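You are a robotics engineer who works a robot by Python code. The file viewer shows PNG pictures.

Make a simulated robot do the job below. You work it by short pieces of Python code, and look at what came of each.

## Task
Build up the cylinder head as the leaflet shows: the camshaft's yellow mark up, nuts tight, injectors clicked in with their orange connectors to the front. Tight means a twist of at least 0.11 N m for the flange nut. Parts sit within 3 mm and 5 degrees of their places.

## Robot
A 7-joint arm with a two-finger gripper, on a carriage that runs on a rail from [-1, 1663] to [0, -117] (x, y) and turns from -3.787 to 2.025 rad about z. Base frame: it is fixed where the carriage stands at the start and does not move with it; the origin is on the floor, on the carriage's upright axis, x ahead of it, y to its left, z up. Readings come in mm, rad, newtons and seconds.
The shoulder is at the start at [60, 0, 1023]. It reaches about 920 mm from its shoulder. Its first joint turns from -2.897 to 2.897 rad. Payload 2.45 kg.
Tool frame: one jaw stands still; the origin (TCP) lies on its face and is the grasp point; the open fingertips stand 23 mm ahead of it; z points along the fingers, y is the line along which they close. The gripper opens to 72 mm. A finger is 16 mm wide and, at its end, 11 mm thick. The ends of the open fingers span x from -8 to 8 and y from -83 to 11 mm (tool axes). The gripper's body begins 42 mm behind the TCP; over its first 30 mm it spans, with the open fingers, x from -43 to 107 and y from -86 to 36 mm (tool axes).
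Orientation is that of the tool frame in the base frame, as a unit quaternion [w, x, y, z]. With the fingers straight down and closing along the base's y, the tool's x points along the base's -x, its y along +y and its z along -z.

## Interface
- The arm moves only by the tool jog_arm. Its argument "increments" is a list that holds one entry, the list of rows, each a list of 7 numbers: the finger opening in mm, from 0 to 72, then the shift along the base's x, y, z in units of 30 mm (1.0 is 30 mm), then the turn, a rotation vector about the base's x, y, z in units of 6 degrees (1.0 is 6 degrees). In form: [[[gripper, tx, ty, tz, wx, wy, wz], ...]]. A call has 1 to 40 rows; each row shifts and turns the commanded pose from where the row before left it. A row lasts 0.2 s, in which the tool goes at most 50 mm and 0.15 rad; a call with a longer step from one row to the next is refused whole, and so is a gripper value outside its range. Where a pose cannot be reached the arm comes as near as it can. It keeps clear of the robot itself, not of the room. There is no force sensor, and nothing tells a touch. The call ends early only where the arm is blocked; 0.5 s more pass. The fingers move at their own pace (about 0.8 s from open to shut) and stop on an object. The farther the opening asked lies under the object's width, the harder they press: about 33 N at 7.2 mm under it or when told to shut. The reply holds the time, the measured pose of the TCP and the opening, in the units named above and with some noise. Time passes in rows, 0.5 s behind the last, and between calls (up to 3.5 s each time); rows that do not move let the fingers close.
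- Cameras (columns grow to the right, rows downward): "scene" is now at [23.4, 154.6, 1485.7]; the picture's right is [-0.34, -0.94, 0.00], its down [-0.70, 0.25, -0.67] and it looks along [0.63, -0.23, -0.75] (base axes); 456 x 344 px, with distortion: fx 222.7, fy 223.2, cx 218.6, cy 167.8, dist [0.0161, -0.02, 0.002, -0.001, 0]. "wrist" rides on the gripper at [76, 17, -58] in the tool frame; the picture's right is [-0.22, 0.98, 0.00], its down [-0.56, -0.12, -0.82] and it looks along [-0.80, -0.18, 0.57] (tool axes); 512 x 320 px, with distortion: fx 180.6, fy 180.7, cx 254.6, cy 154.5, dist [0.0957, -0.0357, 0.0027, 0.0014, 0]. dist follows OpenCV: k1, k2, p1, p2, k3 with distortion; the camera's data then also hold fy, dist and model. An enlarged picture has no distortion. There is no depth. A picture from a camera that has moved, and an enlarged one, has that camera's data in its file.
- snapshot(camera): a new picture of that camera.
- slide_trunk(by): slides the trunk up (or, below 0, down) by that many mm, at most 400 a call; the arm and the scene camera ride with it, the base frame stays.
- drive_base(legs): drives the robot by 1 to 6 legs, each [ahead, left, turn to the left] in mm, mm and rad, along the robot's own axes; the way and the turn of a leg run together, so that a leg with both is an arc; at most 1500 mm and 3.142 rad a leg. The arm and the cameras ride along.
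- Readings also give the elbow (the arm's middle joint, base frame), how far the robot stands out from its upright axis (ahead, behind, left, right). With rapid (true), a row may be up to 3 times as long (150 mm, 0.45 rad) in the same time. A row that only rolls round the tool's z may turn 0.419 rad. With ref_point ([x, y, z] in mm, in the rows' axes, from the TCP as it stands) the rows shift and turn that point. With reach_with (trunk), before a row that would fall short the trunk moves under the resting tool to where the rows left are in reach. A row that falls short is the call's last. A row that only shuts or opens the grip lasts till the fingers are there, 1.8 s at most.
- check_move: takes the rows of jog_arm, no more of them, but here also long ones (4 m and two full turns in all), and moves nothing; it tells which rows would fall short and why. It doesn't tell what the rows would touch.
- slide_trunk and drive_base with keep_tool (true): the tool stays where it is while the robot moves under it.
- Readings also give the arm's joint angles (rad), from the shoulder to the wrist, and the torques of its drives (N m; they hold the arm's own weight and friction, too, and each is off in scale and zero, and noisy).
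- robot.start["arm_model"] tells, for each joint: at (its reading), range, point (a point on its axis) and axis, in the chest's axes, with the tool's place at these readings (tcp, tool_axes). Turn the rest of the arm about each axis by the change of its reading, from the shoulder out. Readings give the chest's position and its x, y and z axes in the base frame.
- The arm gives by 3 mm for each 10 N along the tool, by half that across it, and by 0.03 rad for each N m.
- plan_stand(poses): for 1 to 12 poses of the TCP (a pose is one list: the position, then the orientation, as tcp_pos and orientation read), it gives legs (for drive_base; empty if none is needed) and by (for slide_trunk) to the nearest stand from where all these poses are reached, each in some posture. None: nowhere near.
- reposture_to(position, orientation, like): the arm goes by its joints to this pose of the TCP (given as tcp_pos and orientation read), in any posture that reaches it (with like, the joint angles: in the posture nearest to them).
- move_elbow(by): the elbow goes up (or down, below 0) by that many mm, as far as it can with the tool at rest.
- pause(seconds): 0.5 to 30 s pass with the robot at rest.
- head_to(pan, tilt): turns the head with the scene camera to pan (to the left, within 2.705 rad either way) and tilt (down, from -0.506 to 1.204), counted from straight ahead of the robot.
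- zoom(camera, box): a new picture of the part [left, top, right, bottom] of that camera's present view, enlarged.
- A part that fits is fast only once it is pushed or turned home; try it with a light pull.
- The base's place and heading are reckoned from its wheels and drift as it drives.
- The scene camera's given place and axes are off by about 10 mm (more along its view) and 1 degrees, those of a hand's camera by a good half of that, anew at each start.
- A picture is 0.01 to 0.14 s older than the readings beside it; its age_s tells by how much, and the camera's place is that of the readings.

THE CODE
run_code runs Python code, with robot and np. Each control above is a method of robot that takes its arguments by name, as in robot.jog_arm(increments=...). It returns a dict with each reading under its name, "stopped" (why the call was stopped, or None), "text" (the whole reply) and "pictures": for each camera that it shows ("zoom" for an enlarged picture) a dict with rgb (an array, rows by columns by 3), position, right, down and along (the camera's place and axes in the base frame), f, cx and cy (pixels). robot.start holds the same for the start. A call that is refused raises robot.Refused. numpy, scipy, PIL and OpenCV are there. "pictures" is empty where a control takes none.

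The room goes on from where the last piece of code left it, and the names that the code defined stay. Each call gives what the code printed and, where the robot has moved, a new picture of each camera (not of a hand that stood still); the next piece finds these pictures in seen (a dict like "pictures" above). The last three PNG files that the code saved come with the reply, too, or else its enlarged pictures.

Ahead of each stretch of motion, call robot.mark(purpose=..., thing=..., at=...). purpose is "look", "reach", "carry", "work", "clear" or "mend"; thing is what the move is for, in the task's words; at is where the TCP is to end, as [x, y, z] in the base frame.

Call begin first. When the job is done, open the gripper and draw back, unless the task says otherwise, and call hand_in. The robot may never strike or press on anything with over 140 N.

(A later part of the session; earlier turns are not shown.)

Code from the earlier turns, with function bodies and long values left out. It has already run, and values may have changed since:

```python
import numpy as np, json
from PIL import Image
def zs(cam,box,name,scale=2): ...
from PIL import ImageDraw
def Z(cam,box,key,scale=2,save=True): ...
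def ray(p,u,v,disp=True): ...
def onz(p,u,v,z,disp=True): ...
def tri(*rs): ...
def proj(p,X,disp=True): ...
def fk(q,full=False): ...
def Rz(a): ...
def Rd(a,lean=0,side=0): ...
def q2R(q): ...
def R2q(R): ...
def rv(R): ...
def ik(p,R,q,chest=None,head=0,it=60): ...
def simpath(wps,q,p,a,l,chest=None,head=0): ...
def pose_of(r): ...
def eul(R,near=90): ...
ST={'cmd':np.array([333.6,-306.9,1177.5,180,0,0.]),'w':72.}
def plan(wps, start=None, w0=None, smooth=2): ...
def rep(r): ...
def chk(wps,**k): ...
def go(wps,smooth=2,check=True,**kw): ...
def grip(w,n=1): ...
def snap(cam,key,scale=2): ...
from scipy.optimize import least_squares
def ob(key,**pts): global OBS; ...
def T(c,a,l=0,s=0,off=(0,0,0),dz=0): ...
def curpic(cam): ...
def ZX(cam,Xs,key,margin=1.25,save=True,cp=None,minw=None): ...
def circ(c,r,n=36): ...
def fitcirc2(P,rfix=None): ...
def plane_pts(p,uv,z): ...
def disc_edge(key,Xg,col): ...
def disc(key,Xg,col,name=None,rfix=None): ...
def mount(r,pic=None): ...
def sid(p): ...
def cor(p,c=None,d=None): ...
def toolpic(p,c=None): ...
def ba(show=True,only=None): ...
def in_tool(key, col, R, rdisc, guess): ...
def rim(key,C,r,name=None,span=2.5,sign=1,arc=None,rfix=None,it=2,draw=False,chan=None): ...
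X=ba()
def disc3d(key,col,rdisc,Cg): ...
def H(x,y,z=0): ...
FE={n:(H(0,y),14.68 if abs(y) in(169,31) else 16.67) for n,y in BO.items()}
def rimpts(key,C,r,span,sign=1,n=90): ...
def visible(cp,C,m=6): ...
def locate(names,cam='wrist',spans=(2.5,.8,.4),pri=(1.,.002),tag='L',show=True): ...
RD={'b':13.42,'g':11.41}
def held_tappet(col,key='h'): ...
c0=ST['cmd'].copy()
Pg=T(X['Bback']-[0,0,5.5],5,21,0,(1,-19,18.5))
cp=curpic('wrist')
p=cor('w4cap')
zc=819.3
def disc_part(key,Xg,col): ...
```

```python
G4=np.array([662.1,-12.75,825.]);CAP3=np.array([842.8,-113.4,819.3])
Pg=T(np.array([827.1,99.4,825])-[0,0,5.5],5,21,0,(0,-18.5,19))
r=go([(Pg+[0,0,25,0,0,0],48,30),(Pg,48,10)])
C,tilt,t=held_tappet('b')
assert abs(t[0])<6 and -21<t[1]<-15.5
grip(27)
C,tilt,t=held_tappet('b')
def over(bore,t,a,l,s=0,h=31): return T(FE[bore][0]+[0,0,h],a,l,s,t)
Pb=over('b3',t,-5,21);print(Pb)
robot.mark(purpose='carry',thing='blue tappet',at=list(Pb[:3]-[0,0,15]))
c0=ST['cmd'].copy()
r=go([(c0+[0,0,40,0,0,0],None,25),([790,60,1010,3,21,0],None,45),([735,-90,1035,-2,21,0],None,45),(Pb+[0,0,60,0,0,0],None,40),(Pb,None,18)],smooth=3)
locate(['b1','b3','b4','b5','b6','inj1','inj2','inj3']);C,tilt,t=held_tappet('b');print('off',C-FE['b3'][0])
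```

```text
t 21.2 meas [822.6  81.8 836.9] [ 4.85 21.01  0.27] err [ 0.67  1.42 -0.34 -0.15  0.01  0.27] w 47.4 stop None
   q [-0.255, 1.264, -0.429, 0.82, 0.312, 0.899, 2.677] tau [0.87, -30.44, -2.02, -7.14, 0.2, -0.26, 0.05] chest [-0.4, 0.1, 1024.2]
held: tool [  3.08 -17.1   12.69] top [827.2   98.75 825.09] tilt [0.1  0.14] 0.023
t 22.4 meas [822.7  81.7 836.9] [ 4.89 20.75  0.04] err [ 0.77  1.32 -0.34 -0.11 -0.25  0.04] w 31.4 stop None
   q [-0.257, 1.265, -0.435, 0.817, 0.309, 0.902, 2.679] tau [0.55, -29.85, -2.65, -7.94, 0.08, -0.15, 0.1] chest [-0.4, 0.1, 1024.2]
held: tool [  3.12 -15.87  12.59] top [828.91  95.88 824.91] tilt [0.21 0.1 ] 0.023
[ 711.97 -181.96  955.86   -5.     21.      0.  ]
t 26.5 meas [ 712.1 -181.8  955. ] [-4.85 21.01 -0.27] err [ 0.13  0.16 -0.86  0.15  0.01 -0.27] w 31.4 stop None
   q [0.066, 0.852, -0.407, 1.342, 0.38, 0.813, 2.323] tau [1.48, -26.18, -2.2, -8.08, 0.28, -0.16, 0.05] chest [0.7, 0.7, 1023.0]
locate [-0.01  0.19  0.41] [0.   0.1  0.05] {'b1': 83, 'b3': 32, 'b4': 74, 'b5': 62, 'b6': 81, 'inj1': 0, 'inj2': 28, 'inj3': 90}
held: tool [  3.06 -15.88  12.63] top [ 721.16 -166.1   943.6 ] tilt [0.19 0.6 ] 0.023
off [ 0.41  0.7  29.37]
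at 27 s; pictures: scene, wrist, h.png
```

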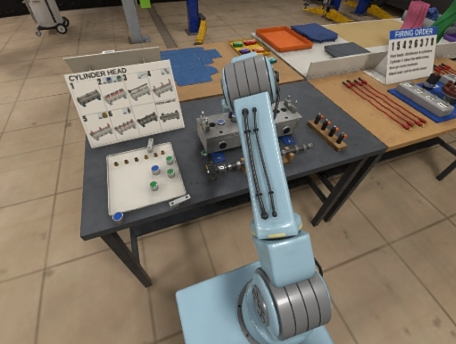

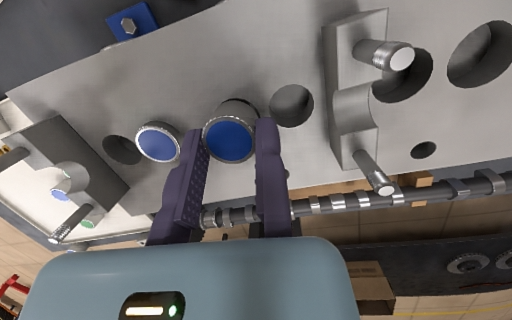

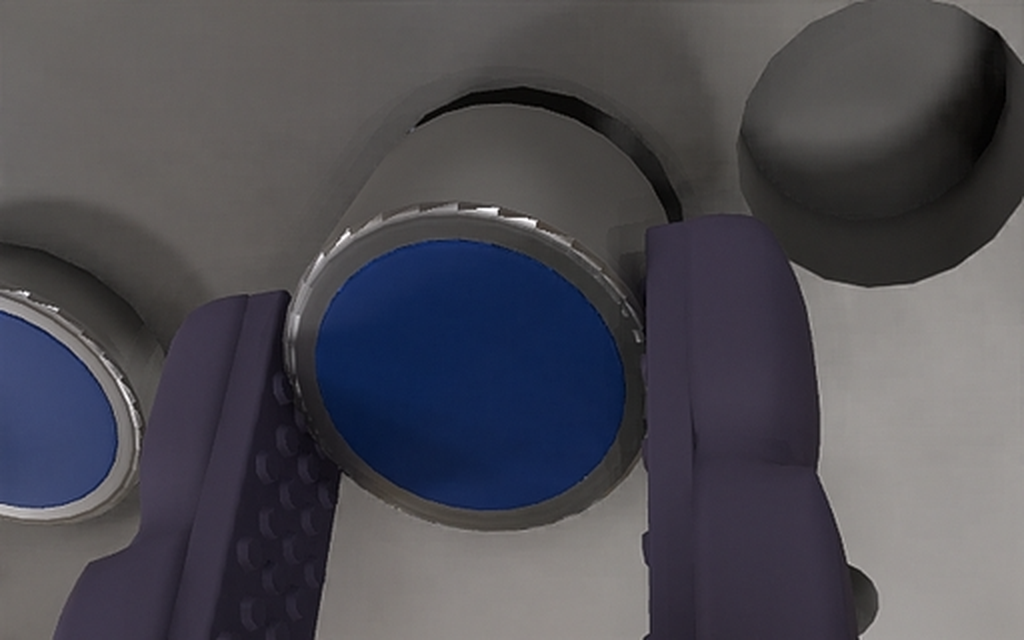

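```python
def insert(bore,C,tilt,t,col,wopen,clear=1.5):
    c0=ST['cmd'].copy();R=Rd(*c0[3:])
    off=C-FE[bore][0];d=-(off[:2]-np.radians(tilt)*22)
    wd=33 if col=='b' else 29
    low=min((R@(np.array([x,y,23.])-t))[2] for x in(-8,8) for y in(11,0,-wd-11))
    dz=-(off[2]+low-clear)
    go([(c0+[*d,-1,0,0,0],None,2),(c0+[*d,dz,0,0,0],None,4)],smooth=1)
    print('lowered',d,dz)
FEAT=list(FE)
insert('b3',C,tilt,t,'b',42)
locate(['b1','b4','b5','b6','inj2','inj3']);C,tilt,t2=held_tappet('b');off=C-FE['b3'][0];print('off',off)
assert off[2]<18 and np.linalg.norm(t2-t)<1.5
robot.mark(purpose='clear',thing='blue tappet',at=[712,-183,1020])
grip(42)
locate(['b1','b4','b5','b6','inj2','inj3']);C,tilt,t2=held_tappet('b');off=C-FE['b3'][0];print('off',off)
assert off[2]<9
c0=ST['cmd'].copy()
Pg=T(X['Bfront']-[0,0,5.5],50,21,0,(0,-19,19));print(Pg)
robot.mark(purpose='reach',thing='blue tappet',at=list(Pg[:3]))
r=go([(c0+[0,-1.5,10,0,0,0],42,12),(c0+[-10,0,80,0,0,0],48,35),([600,60,1010,20,21,0],48,48),(Pg+[10,-10,70,0,0,0],48,45)],smooth=3)
snap('wrist','w5')
cp=curpic('wrist');ZX('wrist',circ(X['Bfront'],22),'w5B',cp=cp,save=False);print(disc('w5B',X['Bfront'],'b'),X['Bfront'])
Z('scene',[60,110,210,240],'s5');
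```

```text
t 27.9 meas [ 710.7 -182.2  940.7] [-4.85 21.01 -0.27] err [-0.93  0.23 -0.94  0.15  0.01 -0.27] w 31.4 stop None
   q [0.072, 0.867, -0.394, 1.354, 0.403, 0.78, 2.316] tau [1.24, -25.89, -2.35, -7.1, 0.36, -0.24, 0.08] chest [0.6, 0.7, 1023.0]
lowered [-0.33 -0.47] -14.223633493859671
locate [-0.53  0.69  1.09] [-0.04  0.13  0.06] {'b1': 78, 'b4': 64, 'b5': 47, 'inj2': 25, 'inj3': 90}
held: tool [  3.07 -15.88  12.63] top [ 720.87 -166.33  929.69] tilt [0.22 0.58] 0.022
off [ 0.12  0.47 15.46]
t 28.4 meas [ 710.7 -182.6  940.5] [-4.92 21.11  0.1 ] err [-0.93 -0.17 -1.14  0.08  0.11  0.1 ] w 41.6 stop None
   q [0.075, 0.866, -0.391, 1.354, 0.407, 0.78, 2.313] tau [0.37, -25.8, -2.31, -7.76, 0.25, -0.04, 0.14] chest [0.6, 0.7, 1023.0]
locate [ 0.11  0.17 -1.44] [-0.05 -0.04  0.06] {'b1': 80, 'b4': 63, 'b5': 48, 'inj2': 24, 'inj3': 90}
held: tool [  0.63 -16.34  19.44] top [ 721.11 -166.27  922.46] tilt [0.48 1.27] 0.022
off [0.36 0.53 8.23]
[479.78 328.62 837.22  50.    21.     0.  ]
t 32.6 meas [489.8 320.7 905.5] [49.85 20.84 -0.28] err [ 0.02  2.08 -1.72 -0.15 -0.16 -0.28] w 47.8 stop None
   q [-0.656, 0.627, -0.059, 1.96, 0.476, 0.269, 2.307] tau [1.48, -20.74, -0.28, -5.7, 0.12, -0.16, 0.07] chest [0.6, 0.8, 1023.5]
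(array([470.05, 345.55, 824.98]), np.float64(13.489096444586266), np.float64(0.02255400194999435)) [469.61 346.05 824.98]
at 33 s; pictures: scene, wrist, h.png, w5.png, s5.png
```

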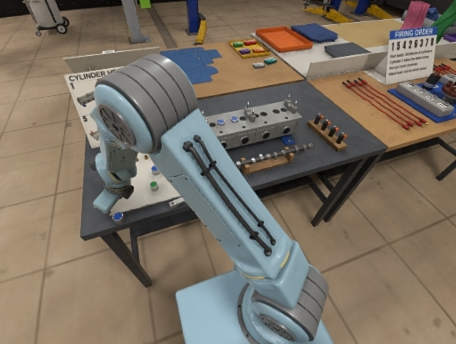

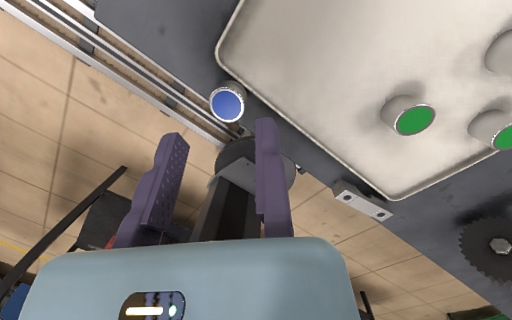

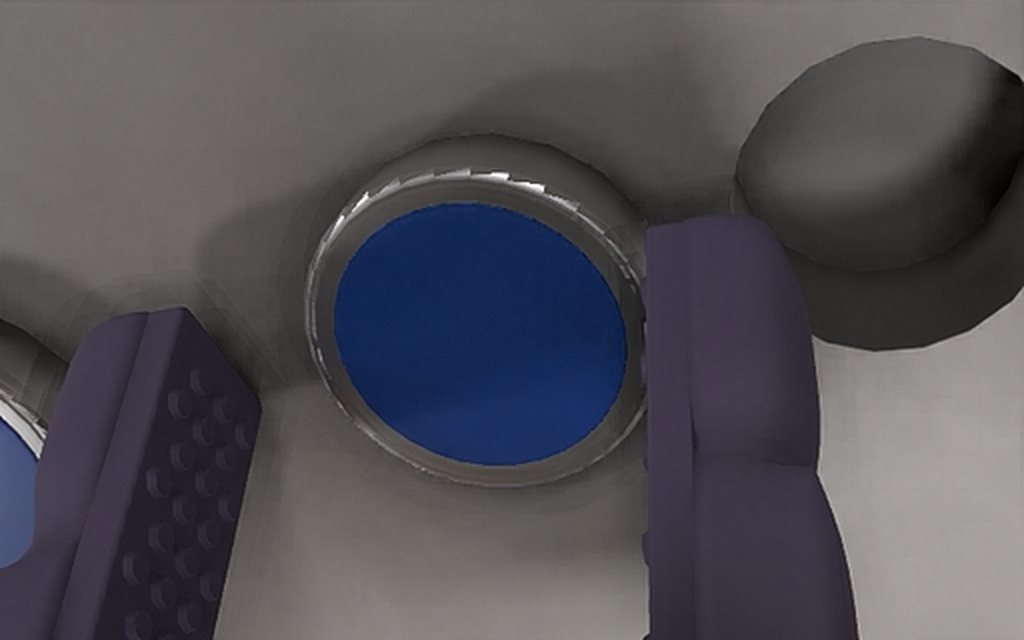

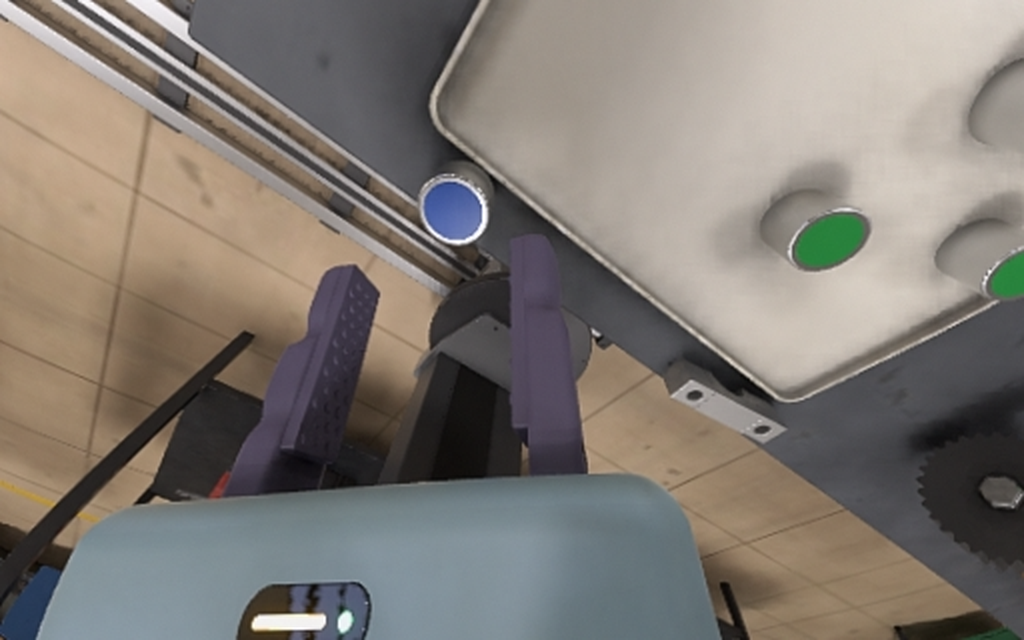

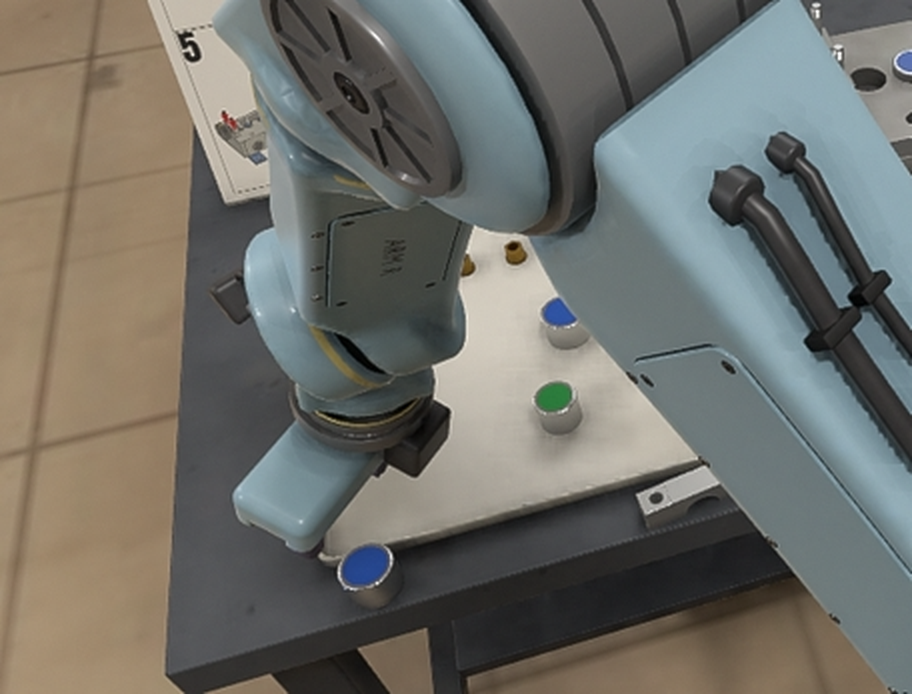

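```python
def toolpose(cp=None):
    cp=curpic('wrist') if cp is None else cp
    p=cor(cp);tp=toolpic(cp)
    Rb=np.array([p['right'],p['down'],p['along']]).T@np.array([tp['right'],tp['down'],tp['along']])
    return p['position']-Rb@tp['position'],Rb
HANDV=[]
def handview(key,ext=((-60,110),(-100,50),(-200,30)),overlay=True):
    tb,Rb=toolpose();B=np.array([[x,y,z] for x in ext[0] for y in ext[1] for z in ext[2]])
    ZX('scene',B@Rb.T+tb,key,margin=1.0,save=False);HANDV.append((key,tb,Rb));drawhand(key,tb,Rb)
def drawhand(key,tb,Rb,boxes=(((-43,107),(-86,36),(-72,-42)),((-8,8),(0,11),(0,23)))):
    p=cor(key);I=Image.fromarray(p['rgb']).resize((912,p['rgb'].shape[0]*2),Image.LANCZOS);d=ImageDraw.Draw(I)
    for b in boxes:
        V=np.array([[x,y,z] for x in b[0] for y in b[1] for z in b[2]]);u=proj(p,V@Rb.T+tb)
        for i in range(8):
            for j in (1,2,4):
                if i^j>i: d.line([*u[i],*u[i^j]],fill='red')
    u=proj(p,np.array([[0,0,23],[0,0,-181.6]])@Rb.T+tb);d.line([*u[0],*u[1]],fill='yellow')
    I.save(key+'.png')
handview('hv1')
Pg=T(np.array([469.9,345.7,825])-[0,0,5.5],50,13,0,(0,-19,18.5))
r=go([(Pg+[0,0,25,0,0,0],48,25),(Pg,48,10)])
C,tilt,t=held_tappet('b')
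assert abs(t[0])<6 and -21<t[1]<-15.5
handview('hv2')
grip(27)
C,tilt,t=held_tappet('b')
Pb=over('b6',t,-15,13);print(Pb)
robot.mark(purpose='carry',thing='blue tappet',at=list(Pb[:3]-[0,0,15]))
c0=ST['cmd'].copy()
r=go([(c0+[0,0,40,0,0,0],None,25),([580,100,1010,25,13,0],None,48),([690,-270,1035,-10,13,0],None,48),(Pb+[0,0,55,0,0,0],None,40),(Pb,None,18)],smooth=3)
locate(['b4','b5','b6','b7','b8','inj2','inj3','inj4']);C,tilt,t=held_tappet('b');print('off',C-FE['b6'][0])
Image.open('hv1.png').save('a.png');Image.open('hv2.png').save('b.png')
```

```text
t 34.1 meas [483.5 330.  837.2] [50.14 12.79 -0.03] err [ 1.72 -0.3  -0.33  0.14 -0.21 -0.03] w 47.8 stop None
   q [-0.735, 0.785, -0.12, 1.88, 0.393, 0.337, 2.395] tau [1.29, -23.29, -0.51, -4.68, 0.11, -0.08, 0.03] chest [0.6, 0.8, 1023.5]
held: tool [  0.98 -18.87  12.15] top [470.77 347.11 825.73] tilt [-0.12 -0.21] 0.022
t 35.2 meas [483.4 330.1 837.2] [50.14 12.79 -0.03] err [ 1.62 -0.2  -0.33  0.14 -0.21 -0.03] w 31.5 stop None
   q [-0.735, 0.785, -0.12, 1.88, 0.391, 0.339, 2.395] tau [1.09, -22.74, -1.11, -5.26, 0.04, -0.02, 0.02] chest [0.6, 0.7, 1023.5]
held: tool [  0.76 -16.06  12.43] top [473.08 345.44 825.9 ] tilt [-0.58 -0.58] 0.035
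[ 713.42 -319.4   957.17  -15.     13.      0.  ]
t 40.6 meas [ 714.3 -319.   955.8] [-14.8   12.98  -0.05] err [ 0.88  0.4  -1.37  0.2  -0.02 -0.05] w 31.5 stop None
   q [0.271, 1.079, -0.541, 0.857, 0.23, 1.299, 2.313] tau [0.35, -29.34, -2.9, -7.51, 0.24, -0.05, 0.09] chest [0.7, 0.7, 1023.3]
locate [ 0.51  0.82 -0.64] [0.04 0.05 0.03] {'b4': 18, 'b5': 40, 'b6': 28, 'b7': 83, 'b8': 86, 'inj2': 9, 'inj3': 60, 'inj4': 90}
held: tool [  1.12 -15.93  12.05] top [ 722.5 -303.9  944.1] tilt [0.01 0.12] 0.022
off [ 1.51  0.9  29.87]
at 41 s; pictures: scene, wrist, h.png, a.png, b.png
```

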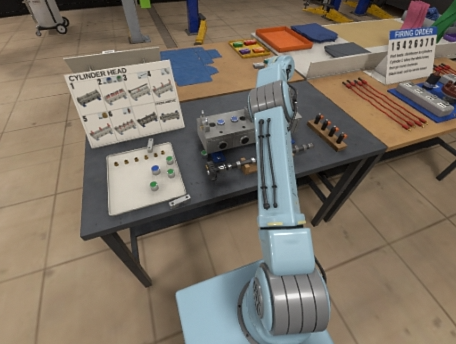

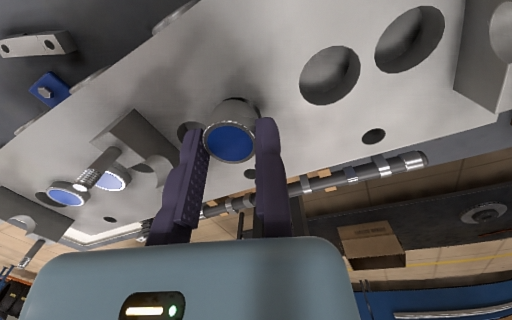

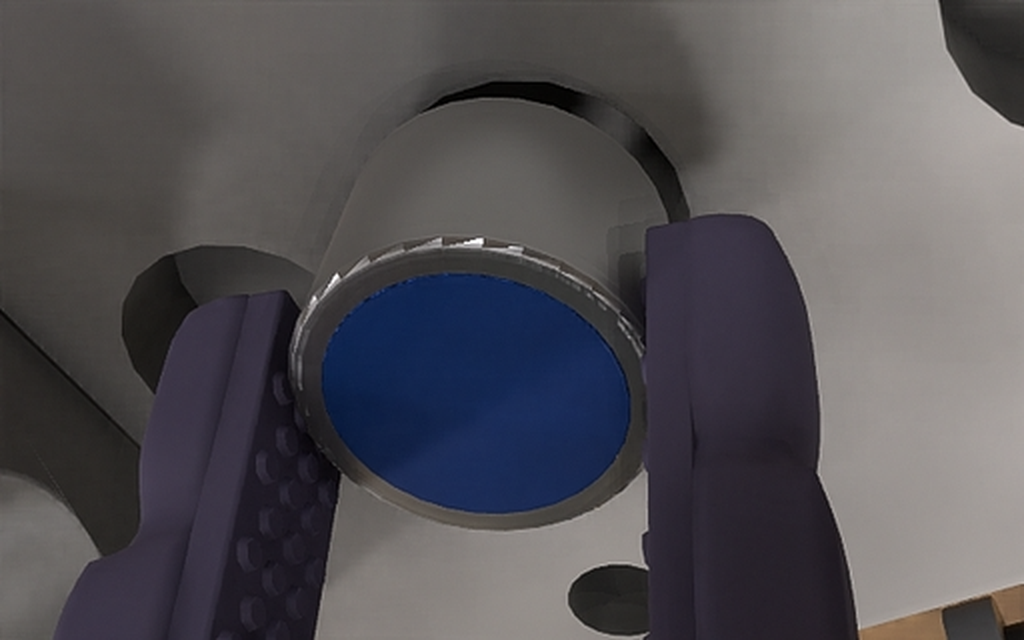

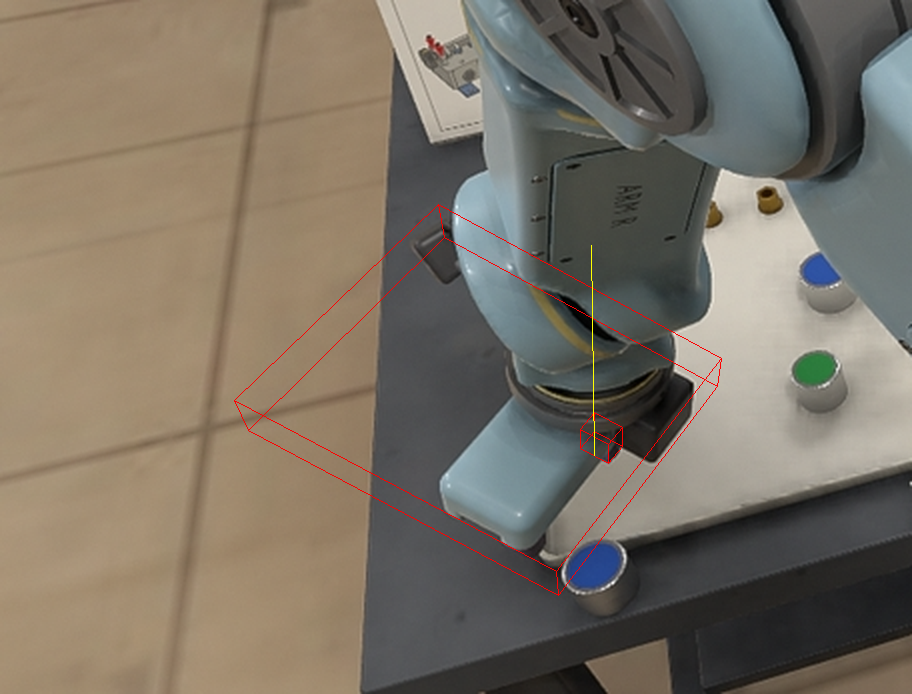

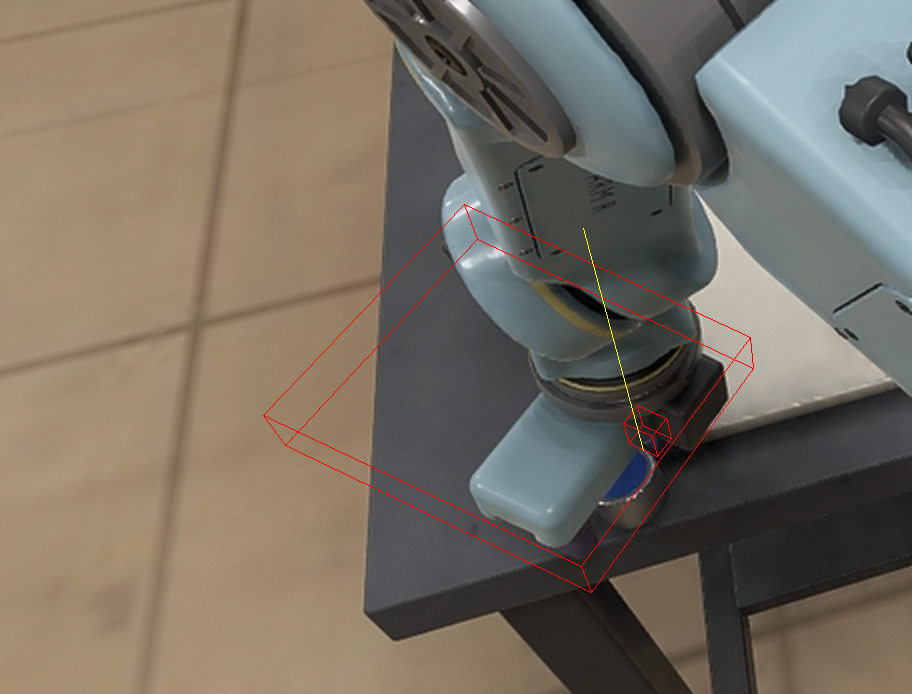

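```python
Z('wrist',[0,15,100,78],'w6cap')
def near(bore): 
    y=FE[bore][0][1];return [n for n in FE if abs(FE[n][0][1]-y)<125 and n not in FILLED and n!=bore]
FILLED={'b2','b3'}
def seat(bore,col,C,tilt,t,wopen):
    insert(bore,C,tilt,t,col,wopen)
    locate(near(bore));C,tilt,t2=held_tappet(col);off=C-FE[bore][0];print('off',off)
    assert off[2]<19 and np.linalg.norm(t2-t)<1.5
    robot.mark(purpose='clear',thing=('blue' if col=='b' else 'green')+' tappet',at=list(ST['cmd'][:3]+[0,0,80]))
    grip(wopen)
    locate(near(bore));C,tilt,t2=held_tappet(col);off=C-FE[bore][0];print('seated at',off)
    assert off[2]<9.2
    FILLED.add(bore)
seat('b6','b',C,tilt,t,42)
c0=ST['cmd'].copy();ty=Rd(*c0[3:])[:,1]
Pg=T(X['Btray']-[0,0,5.5],15,23,0,(0,-19,19));print(Pg)
robot.mark(purpose='reach',thing='blue tappet',at=list(Pg[:3]))
r=go([(c0+[*(ty[:2]*1.5),10,0,0,0],42,12),(c0+[-10,0,80,0,0,0],48,35),([650,60,1015,8,21,0],48,48),(Pg+[0,0,45,0,0,0],48,42),(Pg,48,14)],smooth=3)
C,tilt,t=held_tappet('b')
Image.open('w6cap.png').save('a.png')
```

```text
t 42.0 meas [ 713.5 -320.2  940.9] [-14.8   12.87  -0.07] err [ 1.58  0.05 -0.62  0.2  -0.13 -0.07] w 31.5 stop None
   q [0.271, 1.089, -0.534, 0.883, 0.251, 1.255, 2.313] tau [1.62, -30.48, -2.95, -7.73, 0.17, 0.02, 0.03] chest [0.7, 0.7, 1023.3]
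lowered [-1.5  -0.85] -15.646810187374015
locate [0.81 1.19 0.41] [-0.08 -0.01  0.06] {'b4': 10, 'b5': 42, 'b7': 84, 'b8': 87, 'inj2': 1, 'inj3': 73, 'inj4': 90}
held: tool [  1.06 -15.95  12.12] top [ 720.86 -305.1   928.38] tilt [0.07 0.26] 0.029
off [-0.13 -0.3  14.15]
t 42.5 meas [ 713.4 -320.2  941.1] [-15.02  12.99  -0.14] err [ 1.48  0.05 -0.42 -0.02 -0.01 -0.14] w 41.7 stop None
   q [0.269, 1.089, -0.538, 0.885, 0.253, 1.255, 2.32] tau [1.32, -29.46, -2.8, -7.38, 0.14, 0.0, -0.04] chest [0.6, 0.7, 1023.3]
locate [-0.22  0.57 -1.25] [ 0.03 -0.02  0.07] {'b4': 14, 'b5': 41, 'b7': 84, 'b8': 86, 'inj2': 1, 'inj3': 71, 'inj4': 90}
held: tool [ -0.23 -16.41  18.5 ] top [ 721.21 -304.77  921.94] tilt [0.2  0.21] 0.025
seated at [0.22 0.03 7.71]
[634.67 176.51 840.67  15.    23.     0.  ]
t 47.6 meas [636.5 175.3 839.5] [15.24 22.8  -0.03] err [ 1.83 -1.21 -1.17  0.24 -0.2  -0.03] w 47.5 stop None
   q [-0.438, 0.855, -0.199, 1.747, 0.639, 0.22, 2.499] tau [1.04, -23.9, -1.29, -5.64, 0.13, -0.23, 0.07] chest [0.5, 0.7, 1023.4]
held: tool [  3.02 -19.22  12.11] top [638.23 197.79 830.14] tilt [-0.22 -0.17] 0.018
at 48 s; pictures: scene, wrist, w6cap.png, h.png, a.png
```

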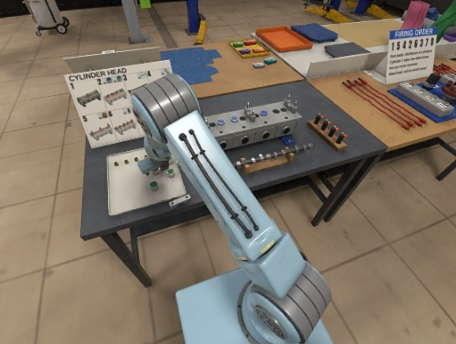

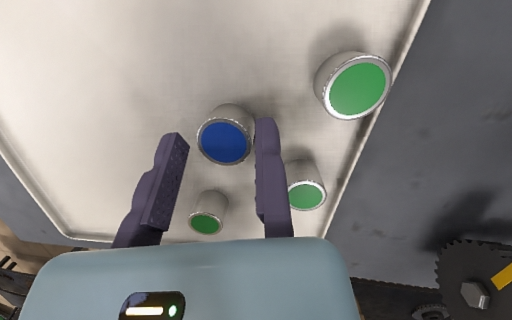

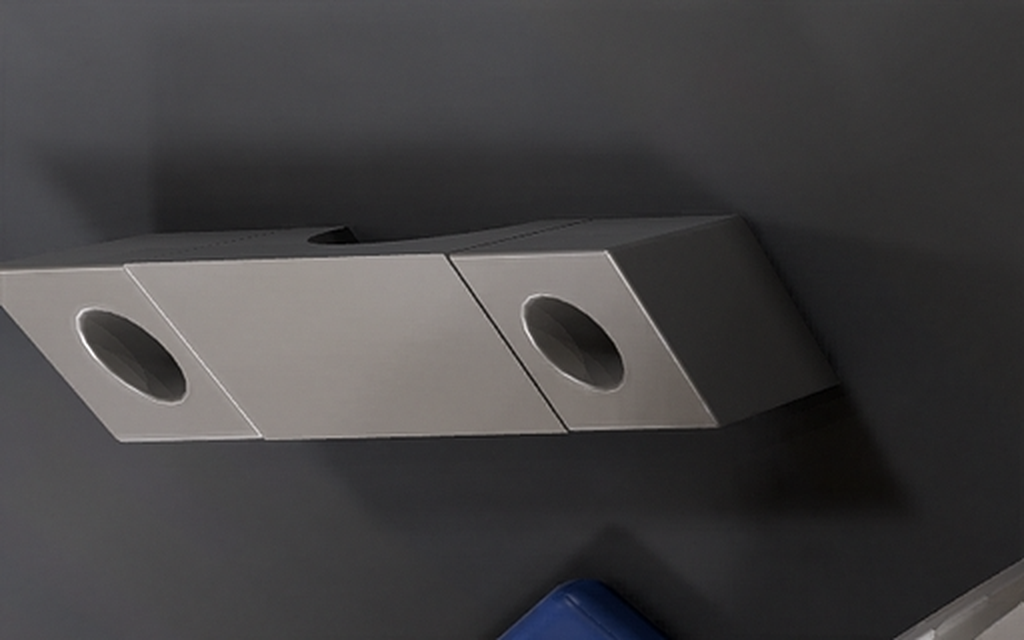

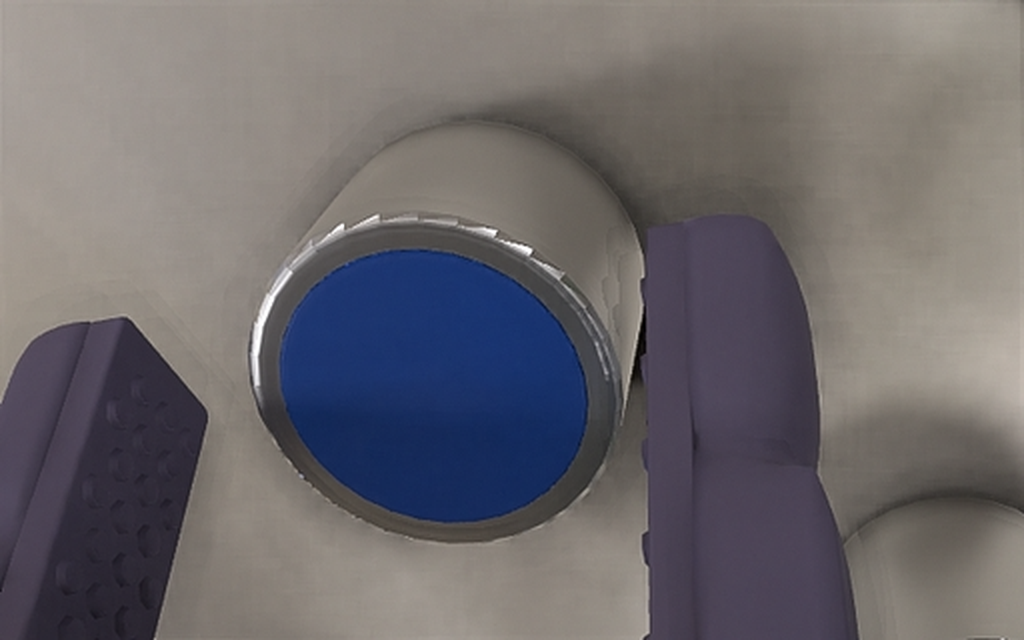

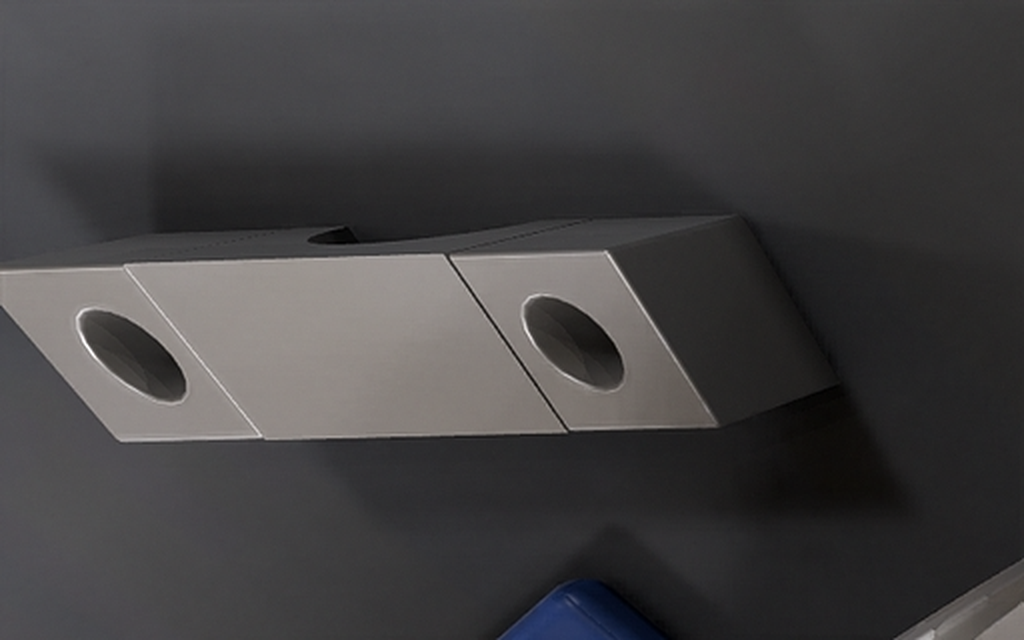

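```python
Z('wrist',[402,230,512,320],'w7gear')
handview('hv3')
grip(27)
C,tilt,t=held_tappet('b')
Pb=over('b7',t,-22,23);print(Pb)
robot.mark(purpose='carry',thing='blue tappet',at=list(Pb[:3]-[0,0,15]))
c0=ST['cmd'].copy()
r=go([(c0+[0,0,45,0,0,0],None,25),([660,60,1030,5,23,0],None,48),([700,-340,1035,-18,23,0],None,48),(Pb+[0,0,55,0,0,0],None,40),(Pb,None,18)],smooth=3)
locate(near('b7')+['b7']);C,tilt,t=held_tappet('b');print('off',C-FE['b7'][0])
snap('wrist','w8')
Image.open('hv3.png').save('a.png');Image.open('w7gear.png').save('b.png')
```

```text
t 48.7 meas [636.5 175.5 839.4] [15.24 22.8  -0.03] err [ 1.83 -1.01 -1.27  0.24 -0.2  -0.03] w 31.4 stop None
   q [-0.438, 0.855, -0.199, 1.747, 0.639, 0.22, 2.499] tau [1.66, -24.17, -1.61, -6.09, 0.09, -0.16, 0.11] chest [0.6, 0.7, 1023.4]
held: tool [  3.03 -15.95  12.18] top [639.05 194.83 830.07] tilt [-0.15 -0.18] 0.028
[ 708.12 -378.75  955.26  -22.     23.      0.  ]
t 53.6 meas [ 708.1 -379.6  955.8] [-21.98  23.05  -0.11] err [-0.02 -0.85  0.54  0.02  0.05 -0.11] w 31.4 stop None
   q [0.328, 1.066, -0.555, 0.935, 0.426, 1.042, 2.36] tau [0.4, -30.08, -3.17, -7.77, 0.28, -0.24, 0.07] chest [0.6, 0.6, 1023.2]
locate [ 1.49  0.26 -0.75] [-0.1  -0.04  0.1 ] {'b5': 69, 'b8': 84, 'inj3': 72, 'inj4': 90, 'b7': 29}
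held: tool [  3.1 -15.9  12.1] top [ 721.83 -365.92  943.78] tilt [0.   0.14] 0.025
off [ 0.74  0.88 29.55]
at 54 s; pictures: scene, wrist, w8.png, a.png, b.png
```

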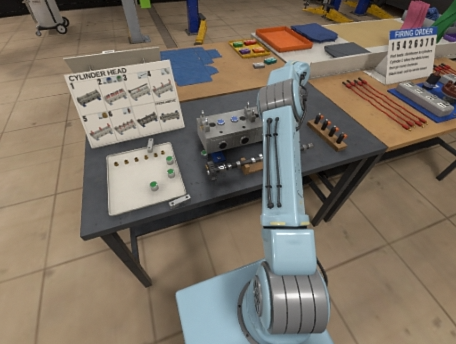

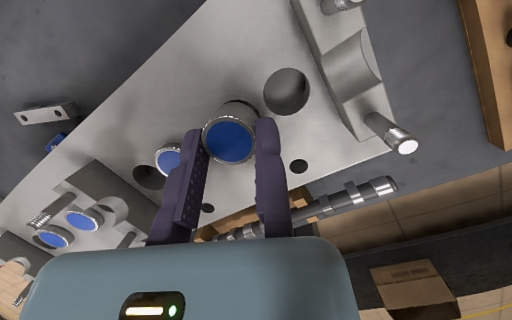

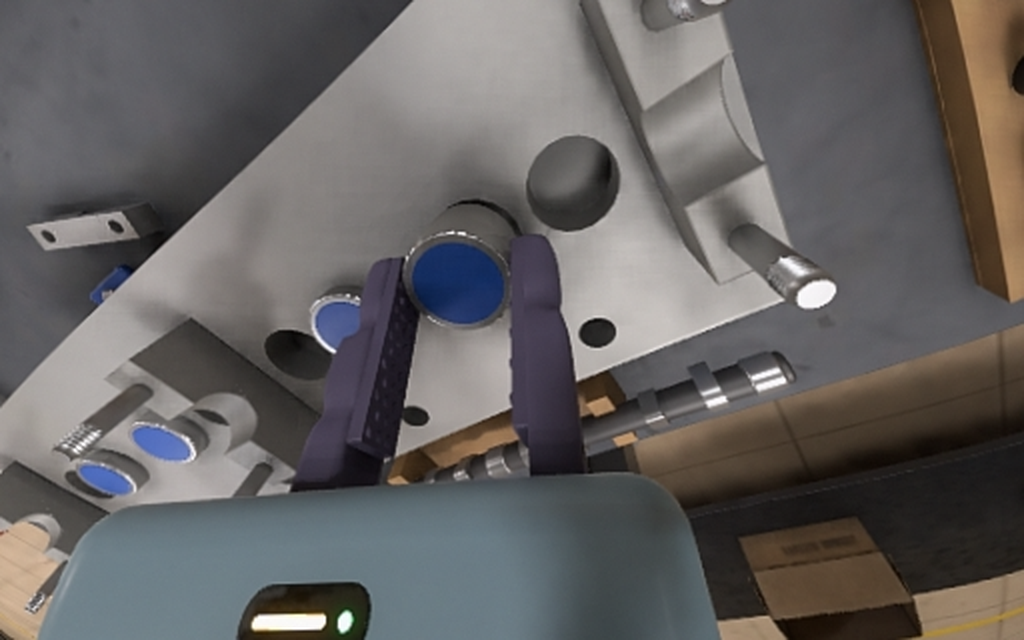

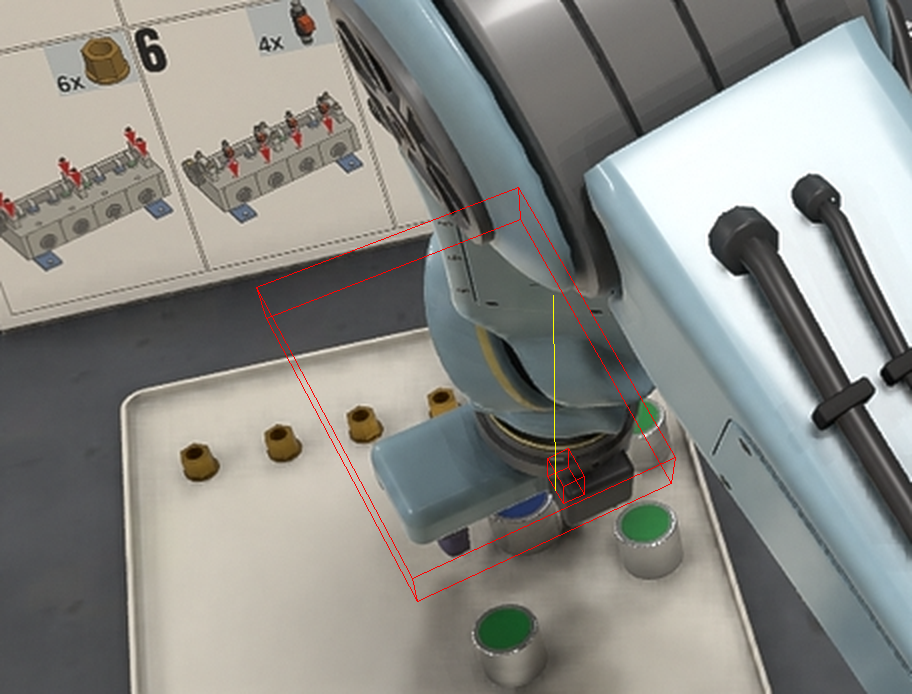

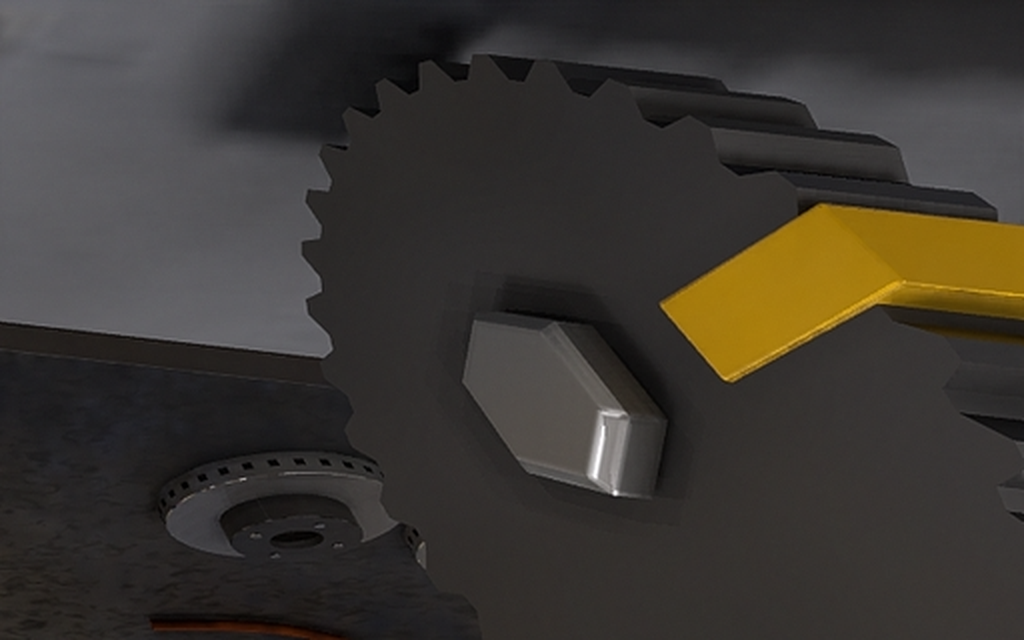

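```python
Z('wrist',[280,0,430,170],'w8ped')
seat('b7','b',C,tilt,t,42)
c0=ST['cmd'].copy();ty=Rd(*c0[3:])[:,1]
Pg=T(X['G1']+[.5,.3,-5.5],90,0,0,(0,-17,17.5));print(Pg)
robot.mark(purpose='reach',thing='green tappet',at=list(Pg[:3]))
r=go([(c0+[*(ty[:2]*1.5),10,0,0,0],42,12),(c0+[-15,5,80,0,0,0],44,35),([680,30,1015,75,3,0],44,48),(Pg+[0,0,45,0,0,0],44,42),(Pg,44,14)],smooth=3)
C,tilt,t=held_tappet('g')
handview('hv4')
Image.open('w8ped.png').save('a.png')
```

```text
t 55.0 meas [ 707.6 -379.6  941. ] [-21.98  23.05  -0.11] err [ 0.21 -0.01 -0.57  0.02  0.05 -0.11] w 31.4 stop None
   q [0.33, 1.079, -0.545, 0.951, 0.445, 1.007, 2.356] tau [1.16, -29.27, -3.29, -7.71, 0.31, -0.29, 0.04] chest [0.6, 0.7, 1023.2]
lowered [-0.73 -0.83] -13.681372657592773
locate [ 0.18  1.8  -1.21] [ 0.05 -0.01  0.03] {'b5': 75, 'b8': 73, 'inj3': 56, 'inj4': 90}
held: tool [  3.01 -15.93  12.18] top [ 721.18 -366.45  929.65] tilt [-0.07  0.31] 0.023
off [ 0.08  0.35 15.42]
t 55.6 meas [ 707.6 -379.9  940.9] [-21.98  23.05  -0.11] err [ 0.21 -0.31 -0.67  0.02  0.05 -0.11] w 41.7 stop None
   q [0.33, 1.079, -0.545, 0.951, 0.445, 1.007, 2.356] tau [0.91, -29.73, -2.67, -7.66, 0.32, -0.04, 0.06] chest [0.6, 0.6, 1023.2]
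locate [ 0.11  1.71 -1.32] [ 0.03 -0.03  0.02] {'b5': 53, 'b8': 72, 'inj3': 90, 'inj4': 90}
held: tool [  0.02 -16.42  19.12] top [ 721.29 -366.31  922.09] tilt [0.37 0.83] 0.023
seated at [0.2  0.49 7.86]
[688.69 134.46 840.83  90.     0.     0.  ]
t 61.5 meas [688.2 133.8 840.1] [89.68 -0.08 -0.24] err [-0.49 -0.66 -0.73 -0.32 -0.08 -0.24] w 43.9 stop None
   q [-0.269, 1.033, -0.112, 1.234, -0.152, 1.025, 1.435] tau [0.48, -27.71, -0.96, -7.06, -0.08, 0.33, 0.02] chest [0.6, 0.7, 1023.4]
held: tool [ -0.25 -16.66   9.12] top [671.19 133.38 828.98] tilt [0.09 0.65] 0.024
at 61 s; pictures: scene, wrist, h.png, hv4.png, a.png
```

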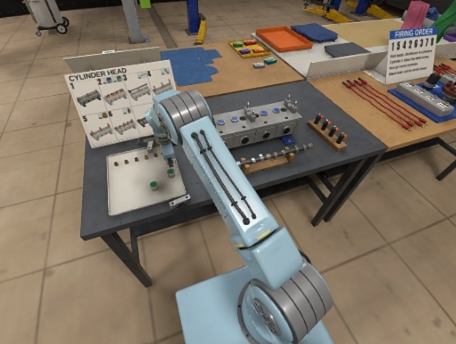

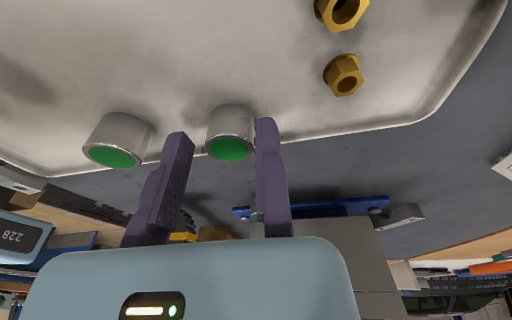

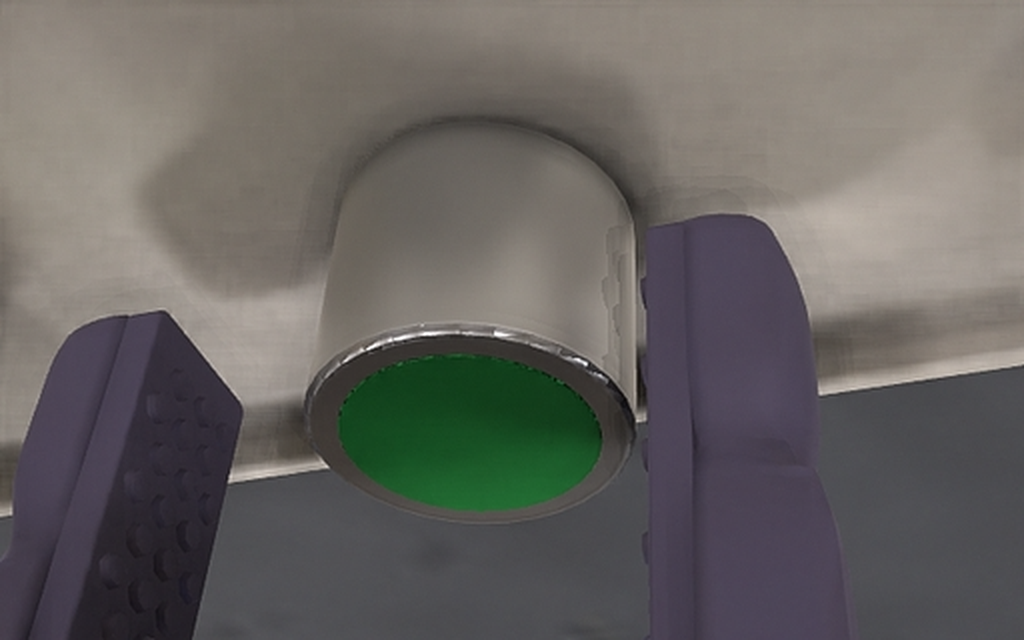

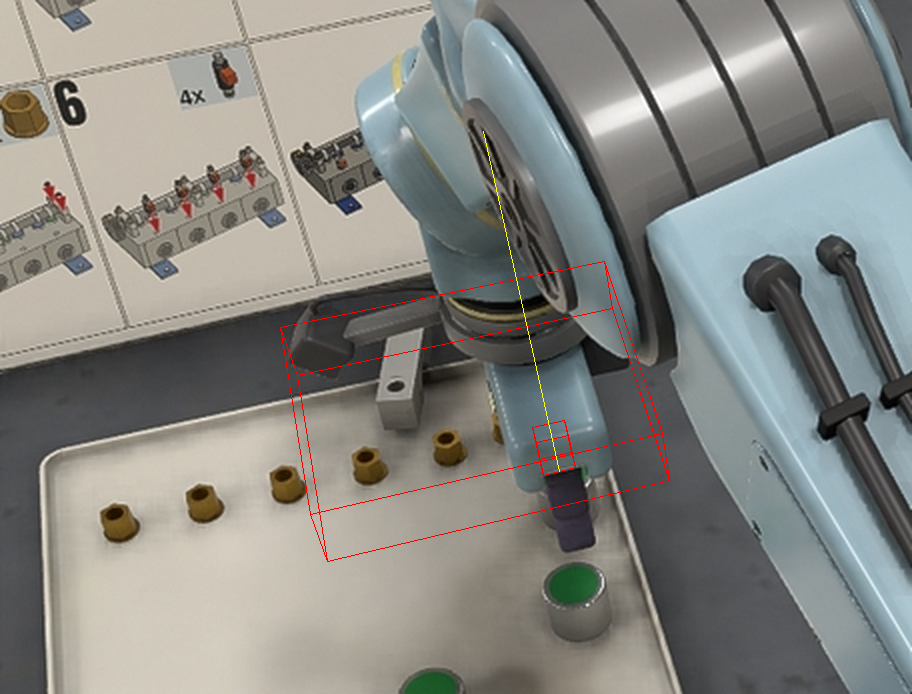

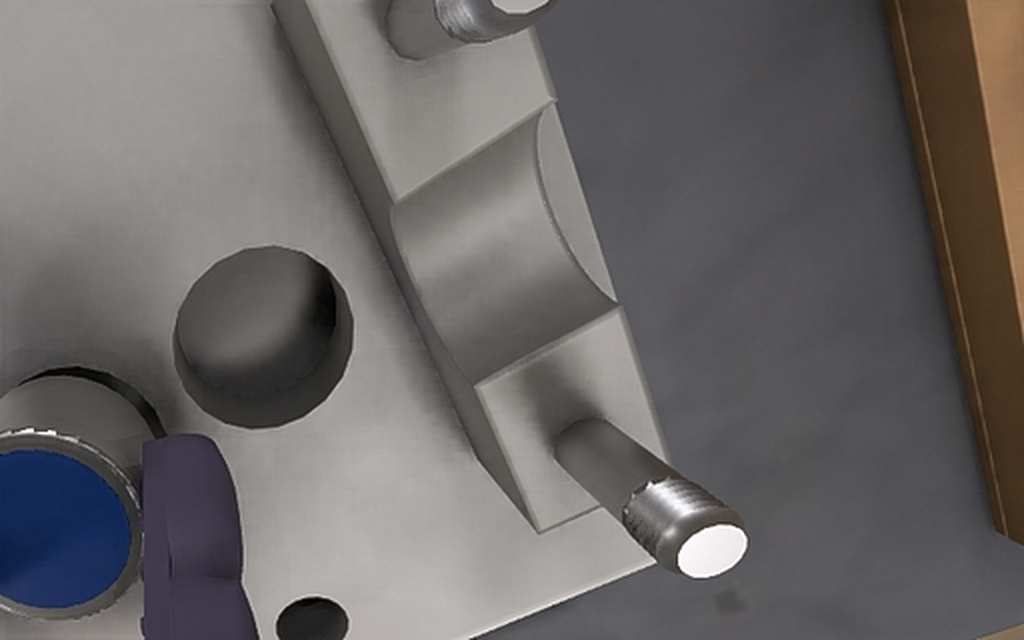

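```python
Z('wrist',[215,185,435,245],'w9low')
grip(23)
C,tilt,t=held_tappet('g')
Pb=over('b1',t,90,0);print(Pb)
robot.mark(purpose='carry',thing='green tappet',at=list(Pb[:3]-[0,0,15]))
c0=ST['cmd'].copy()
r=go([(c0+[0,0,45,0,0,0],None,25),([715,40,1025,90,0,0],None,45),(Pb+[0,5,75,0,0,0],None,35),(Pb+[0,0,50,0,0,0],None,25),(Pb,None,16)],smooth=2)
locate(['b1','b4','inj1','inj2','inj3']);C,tilt,t=held_tappet('g');print('off',C-FE['b1'][0])
snap('wrist','w10');Image.open('w9low.png').save('a.png')
```

```text
t 62.6 meas [688.1 133.6 840.2] [89.68 -0.08 -0.08] err [-0.59 -0.86 -0.63 -0.32 -0.08 -0.08] w 27.8 stop None
   q [-0.269, 1.033, -0.112, 1.234, -0.152, 1.025, 1.435] tau [0.97, -28.36, -0.8, -6.55, -0.01, 0.19, 0.01] chest [0.6, 0.7, 1023.4]
held: tool [  0.16 -13.45   9.  ] top [674.15 133.29 828.81] tilt [0.08 0.9 ] 0.031
[734.02 -66.96 954.23  90.     0.     0.  ]
t 66.2 meas [732.9 -68.1 953.3] [89.68  0.   -0.16] err [-1.12 -1.14 -0.93 -0.32  0.   -0.16] w 27.8 stop None
   q [0.035, 0.99, -0.155, 0.953, -0.271, 1.426, 0.998] tau [0.52, -29.19, -1.27, -7.96, -0.1, 0.2, 0.09] chest [0.6, 0.7, 1023.4]
locate [ 0.   -0.63 -0.11] [-0.04  0.02  0.04] {'b1': 0, 'b4': 0, 'inj1': 83, 'inj2': 82, 'inj3': 42}
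held: tool [  0.05 -13.52   9.07] top [719.53 -67.62 942.42] tilt [-0.15  1.07] 0.034
off [-1.04 -0.82 28.19]
at 66 s; pictures: scene, wrist, h.png, w10.png, a.png
```

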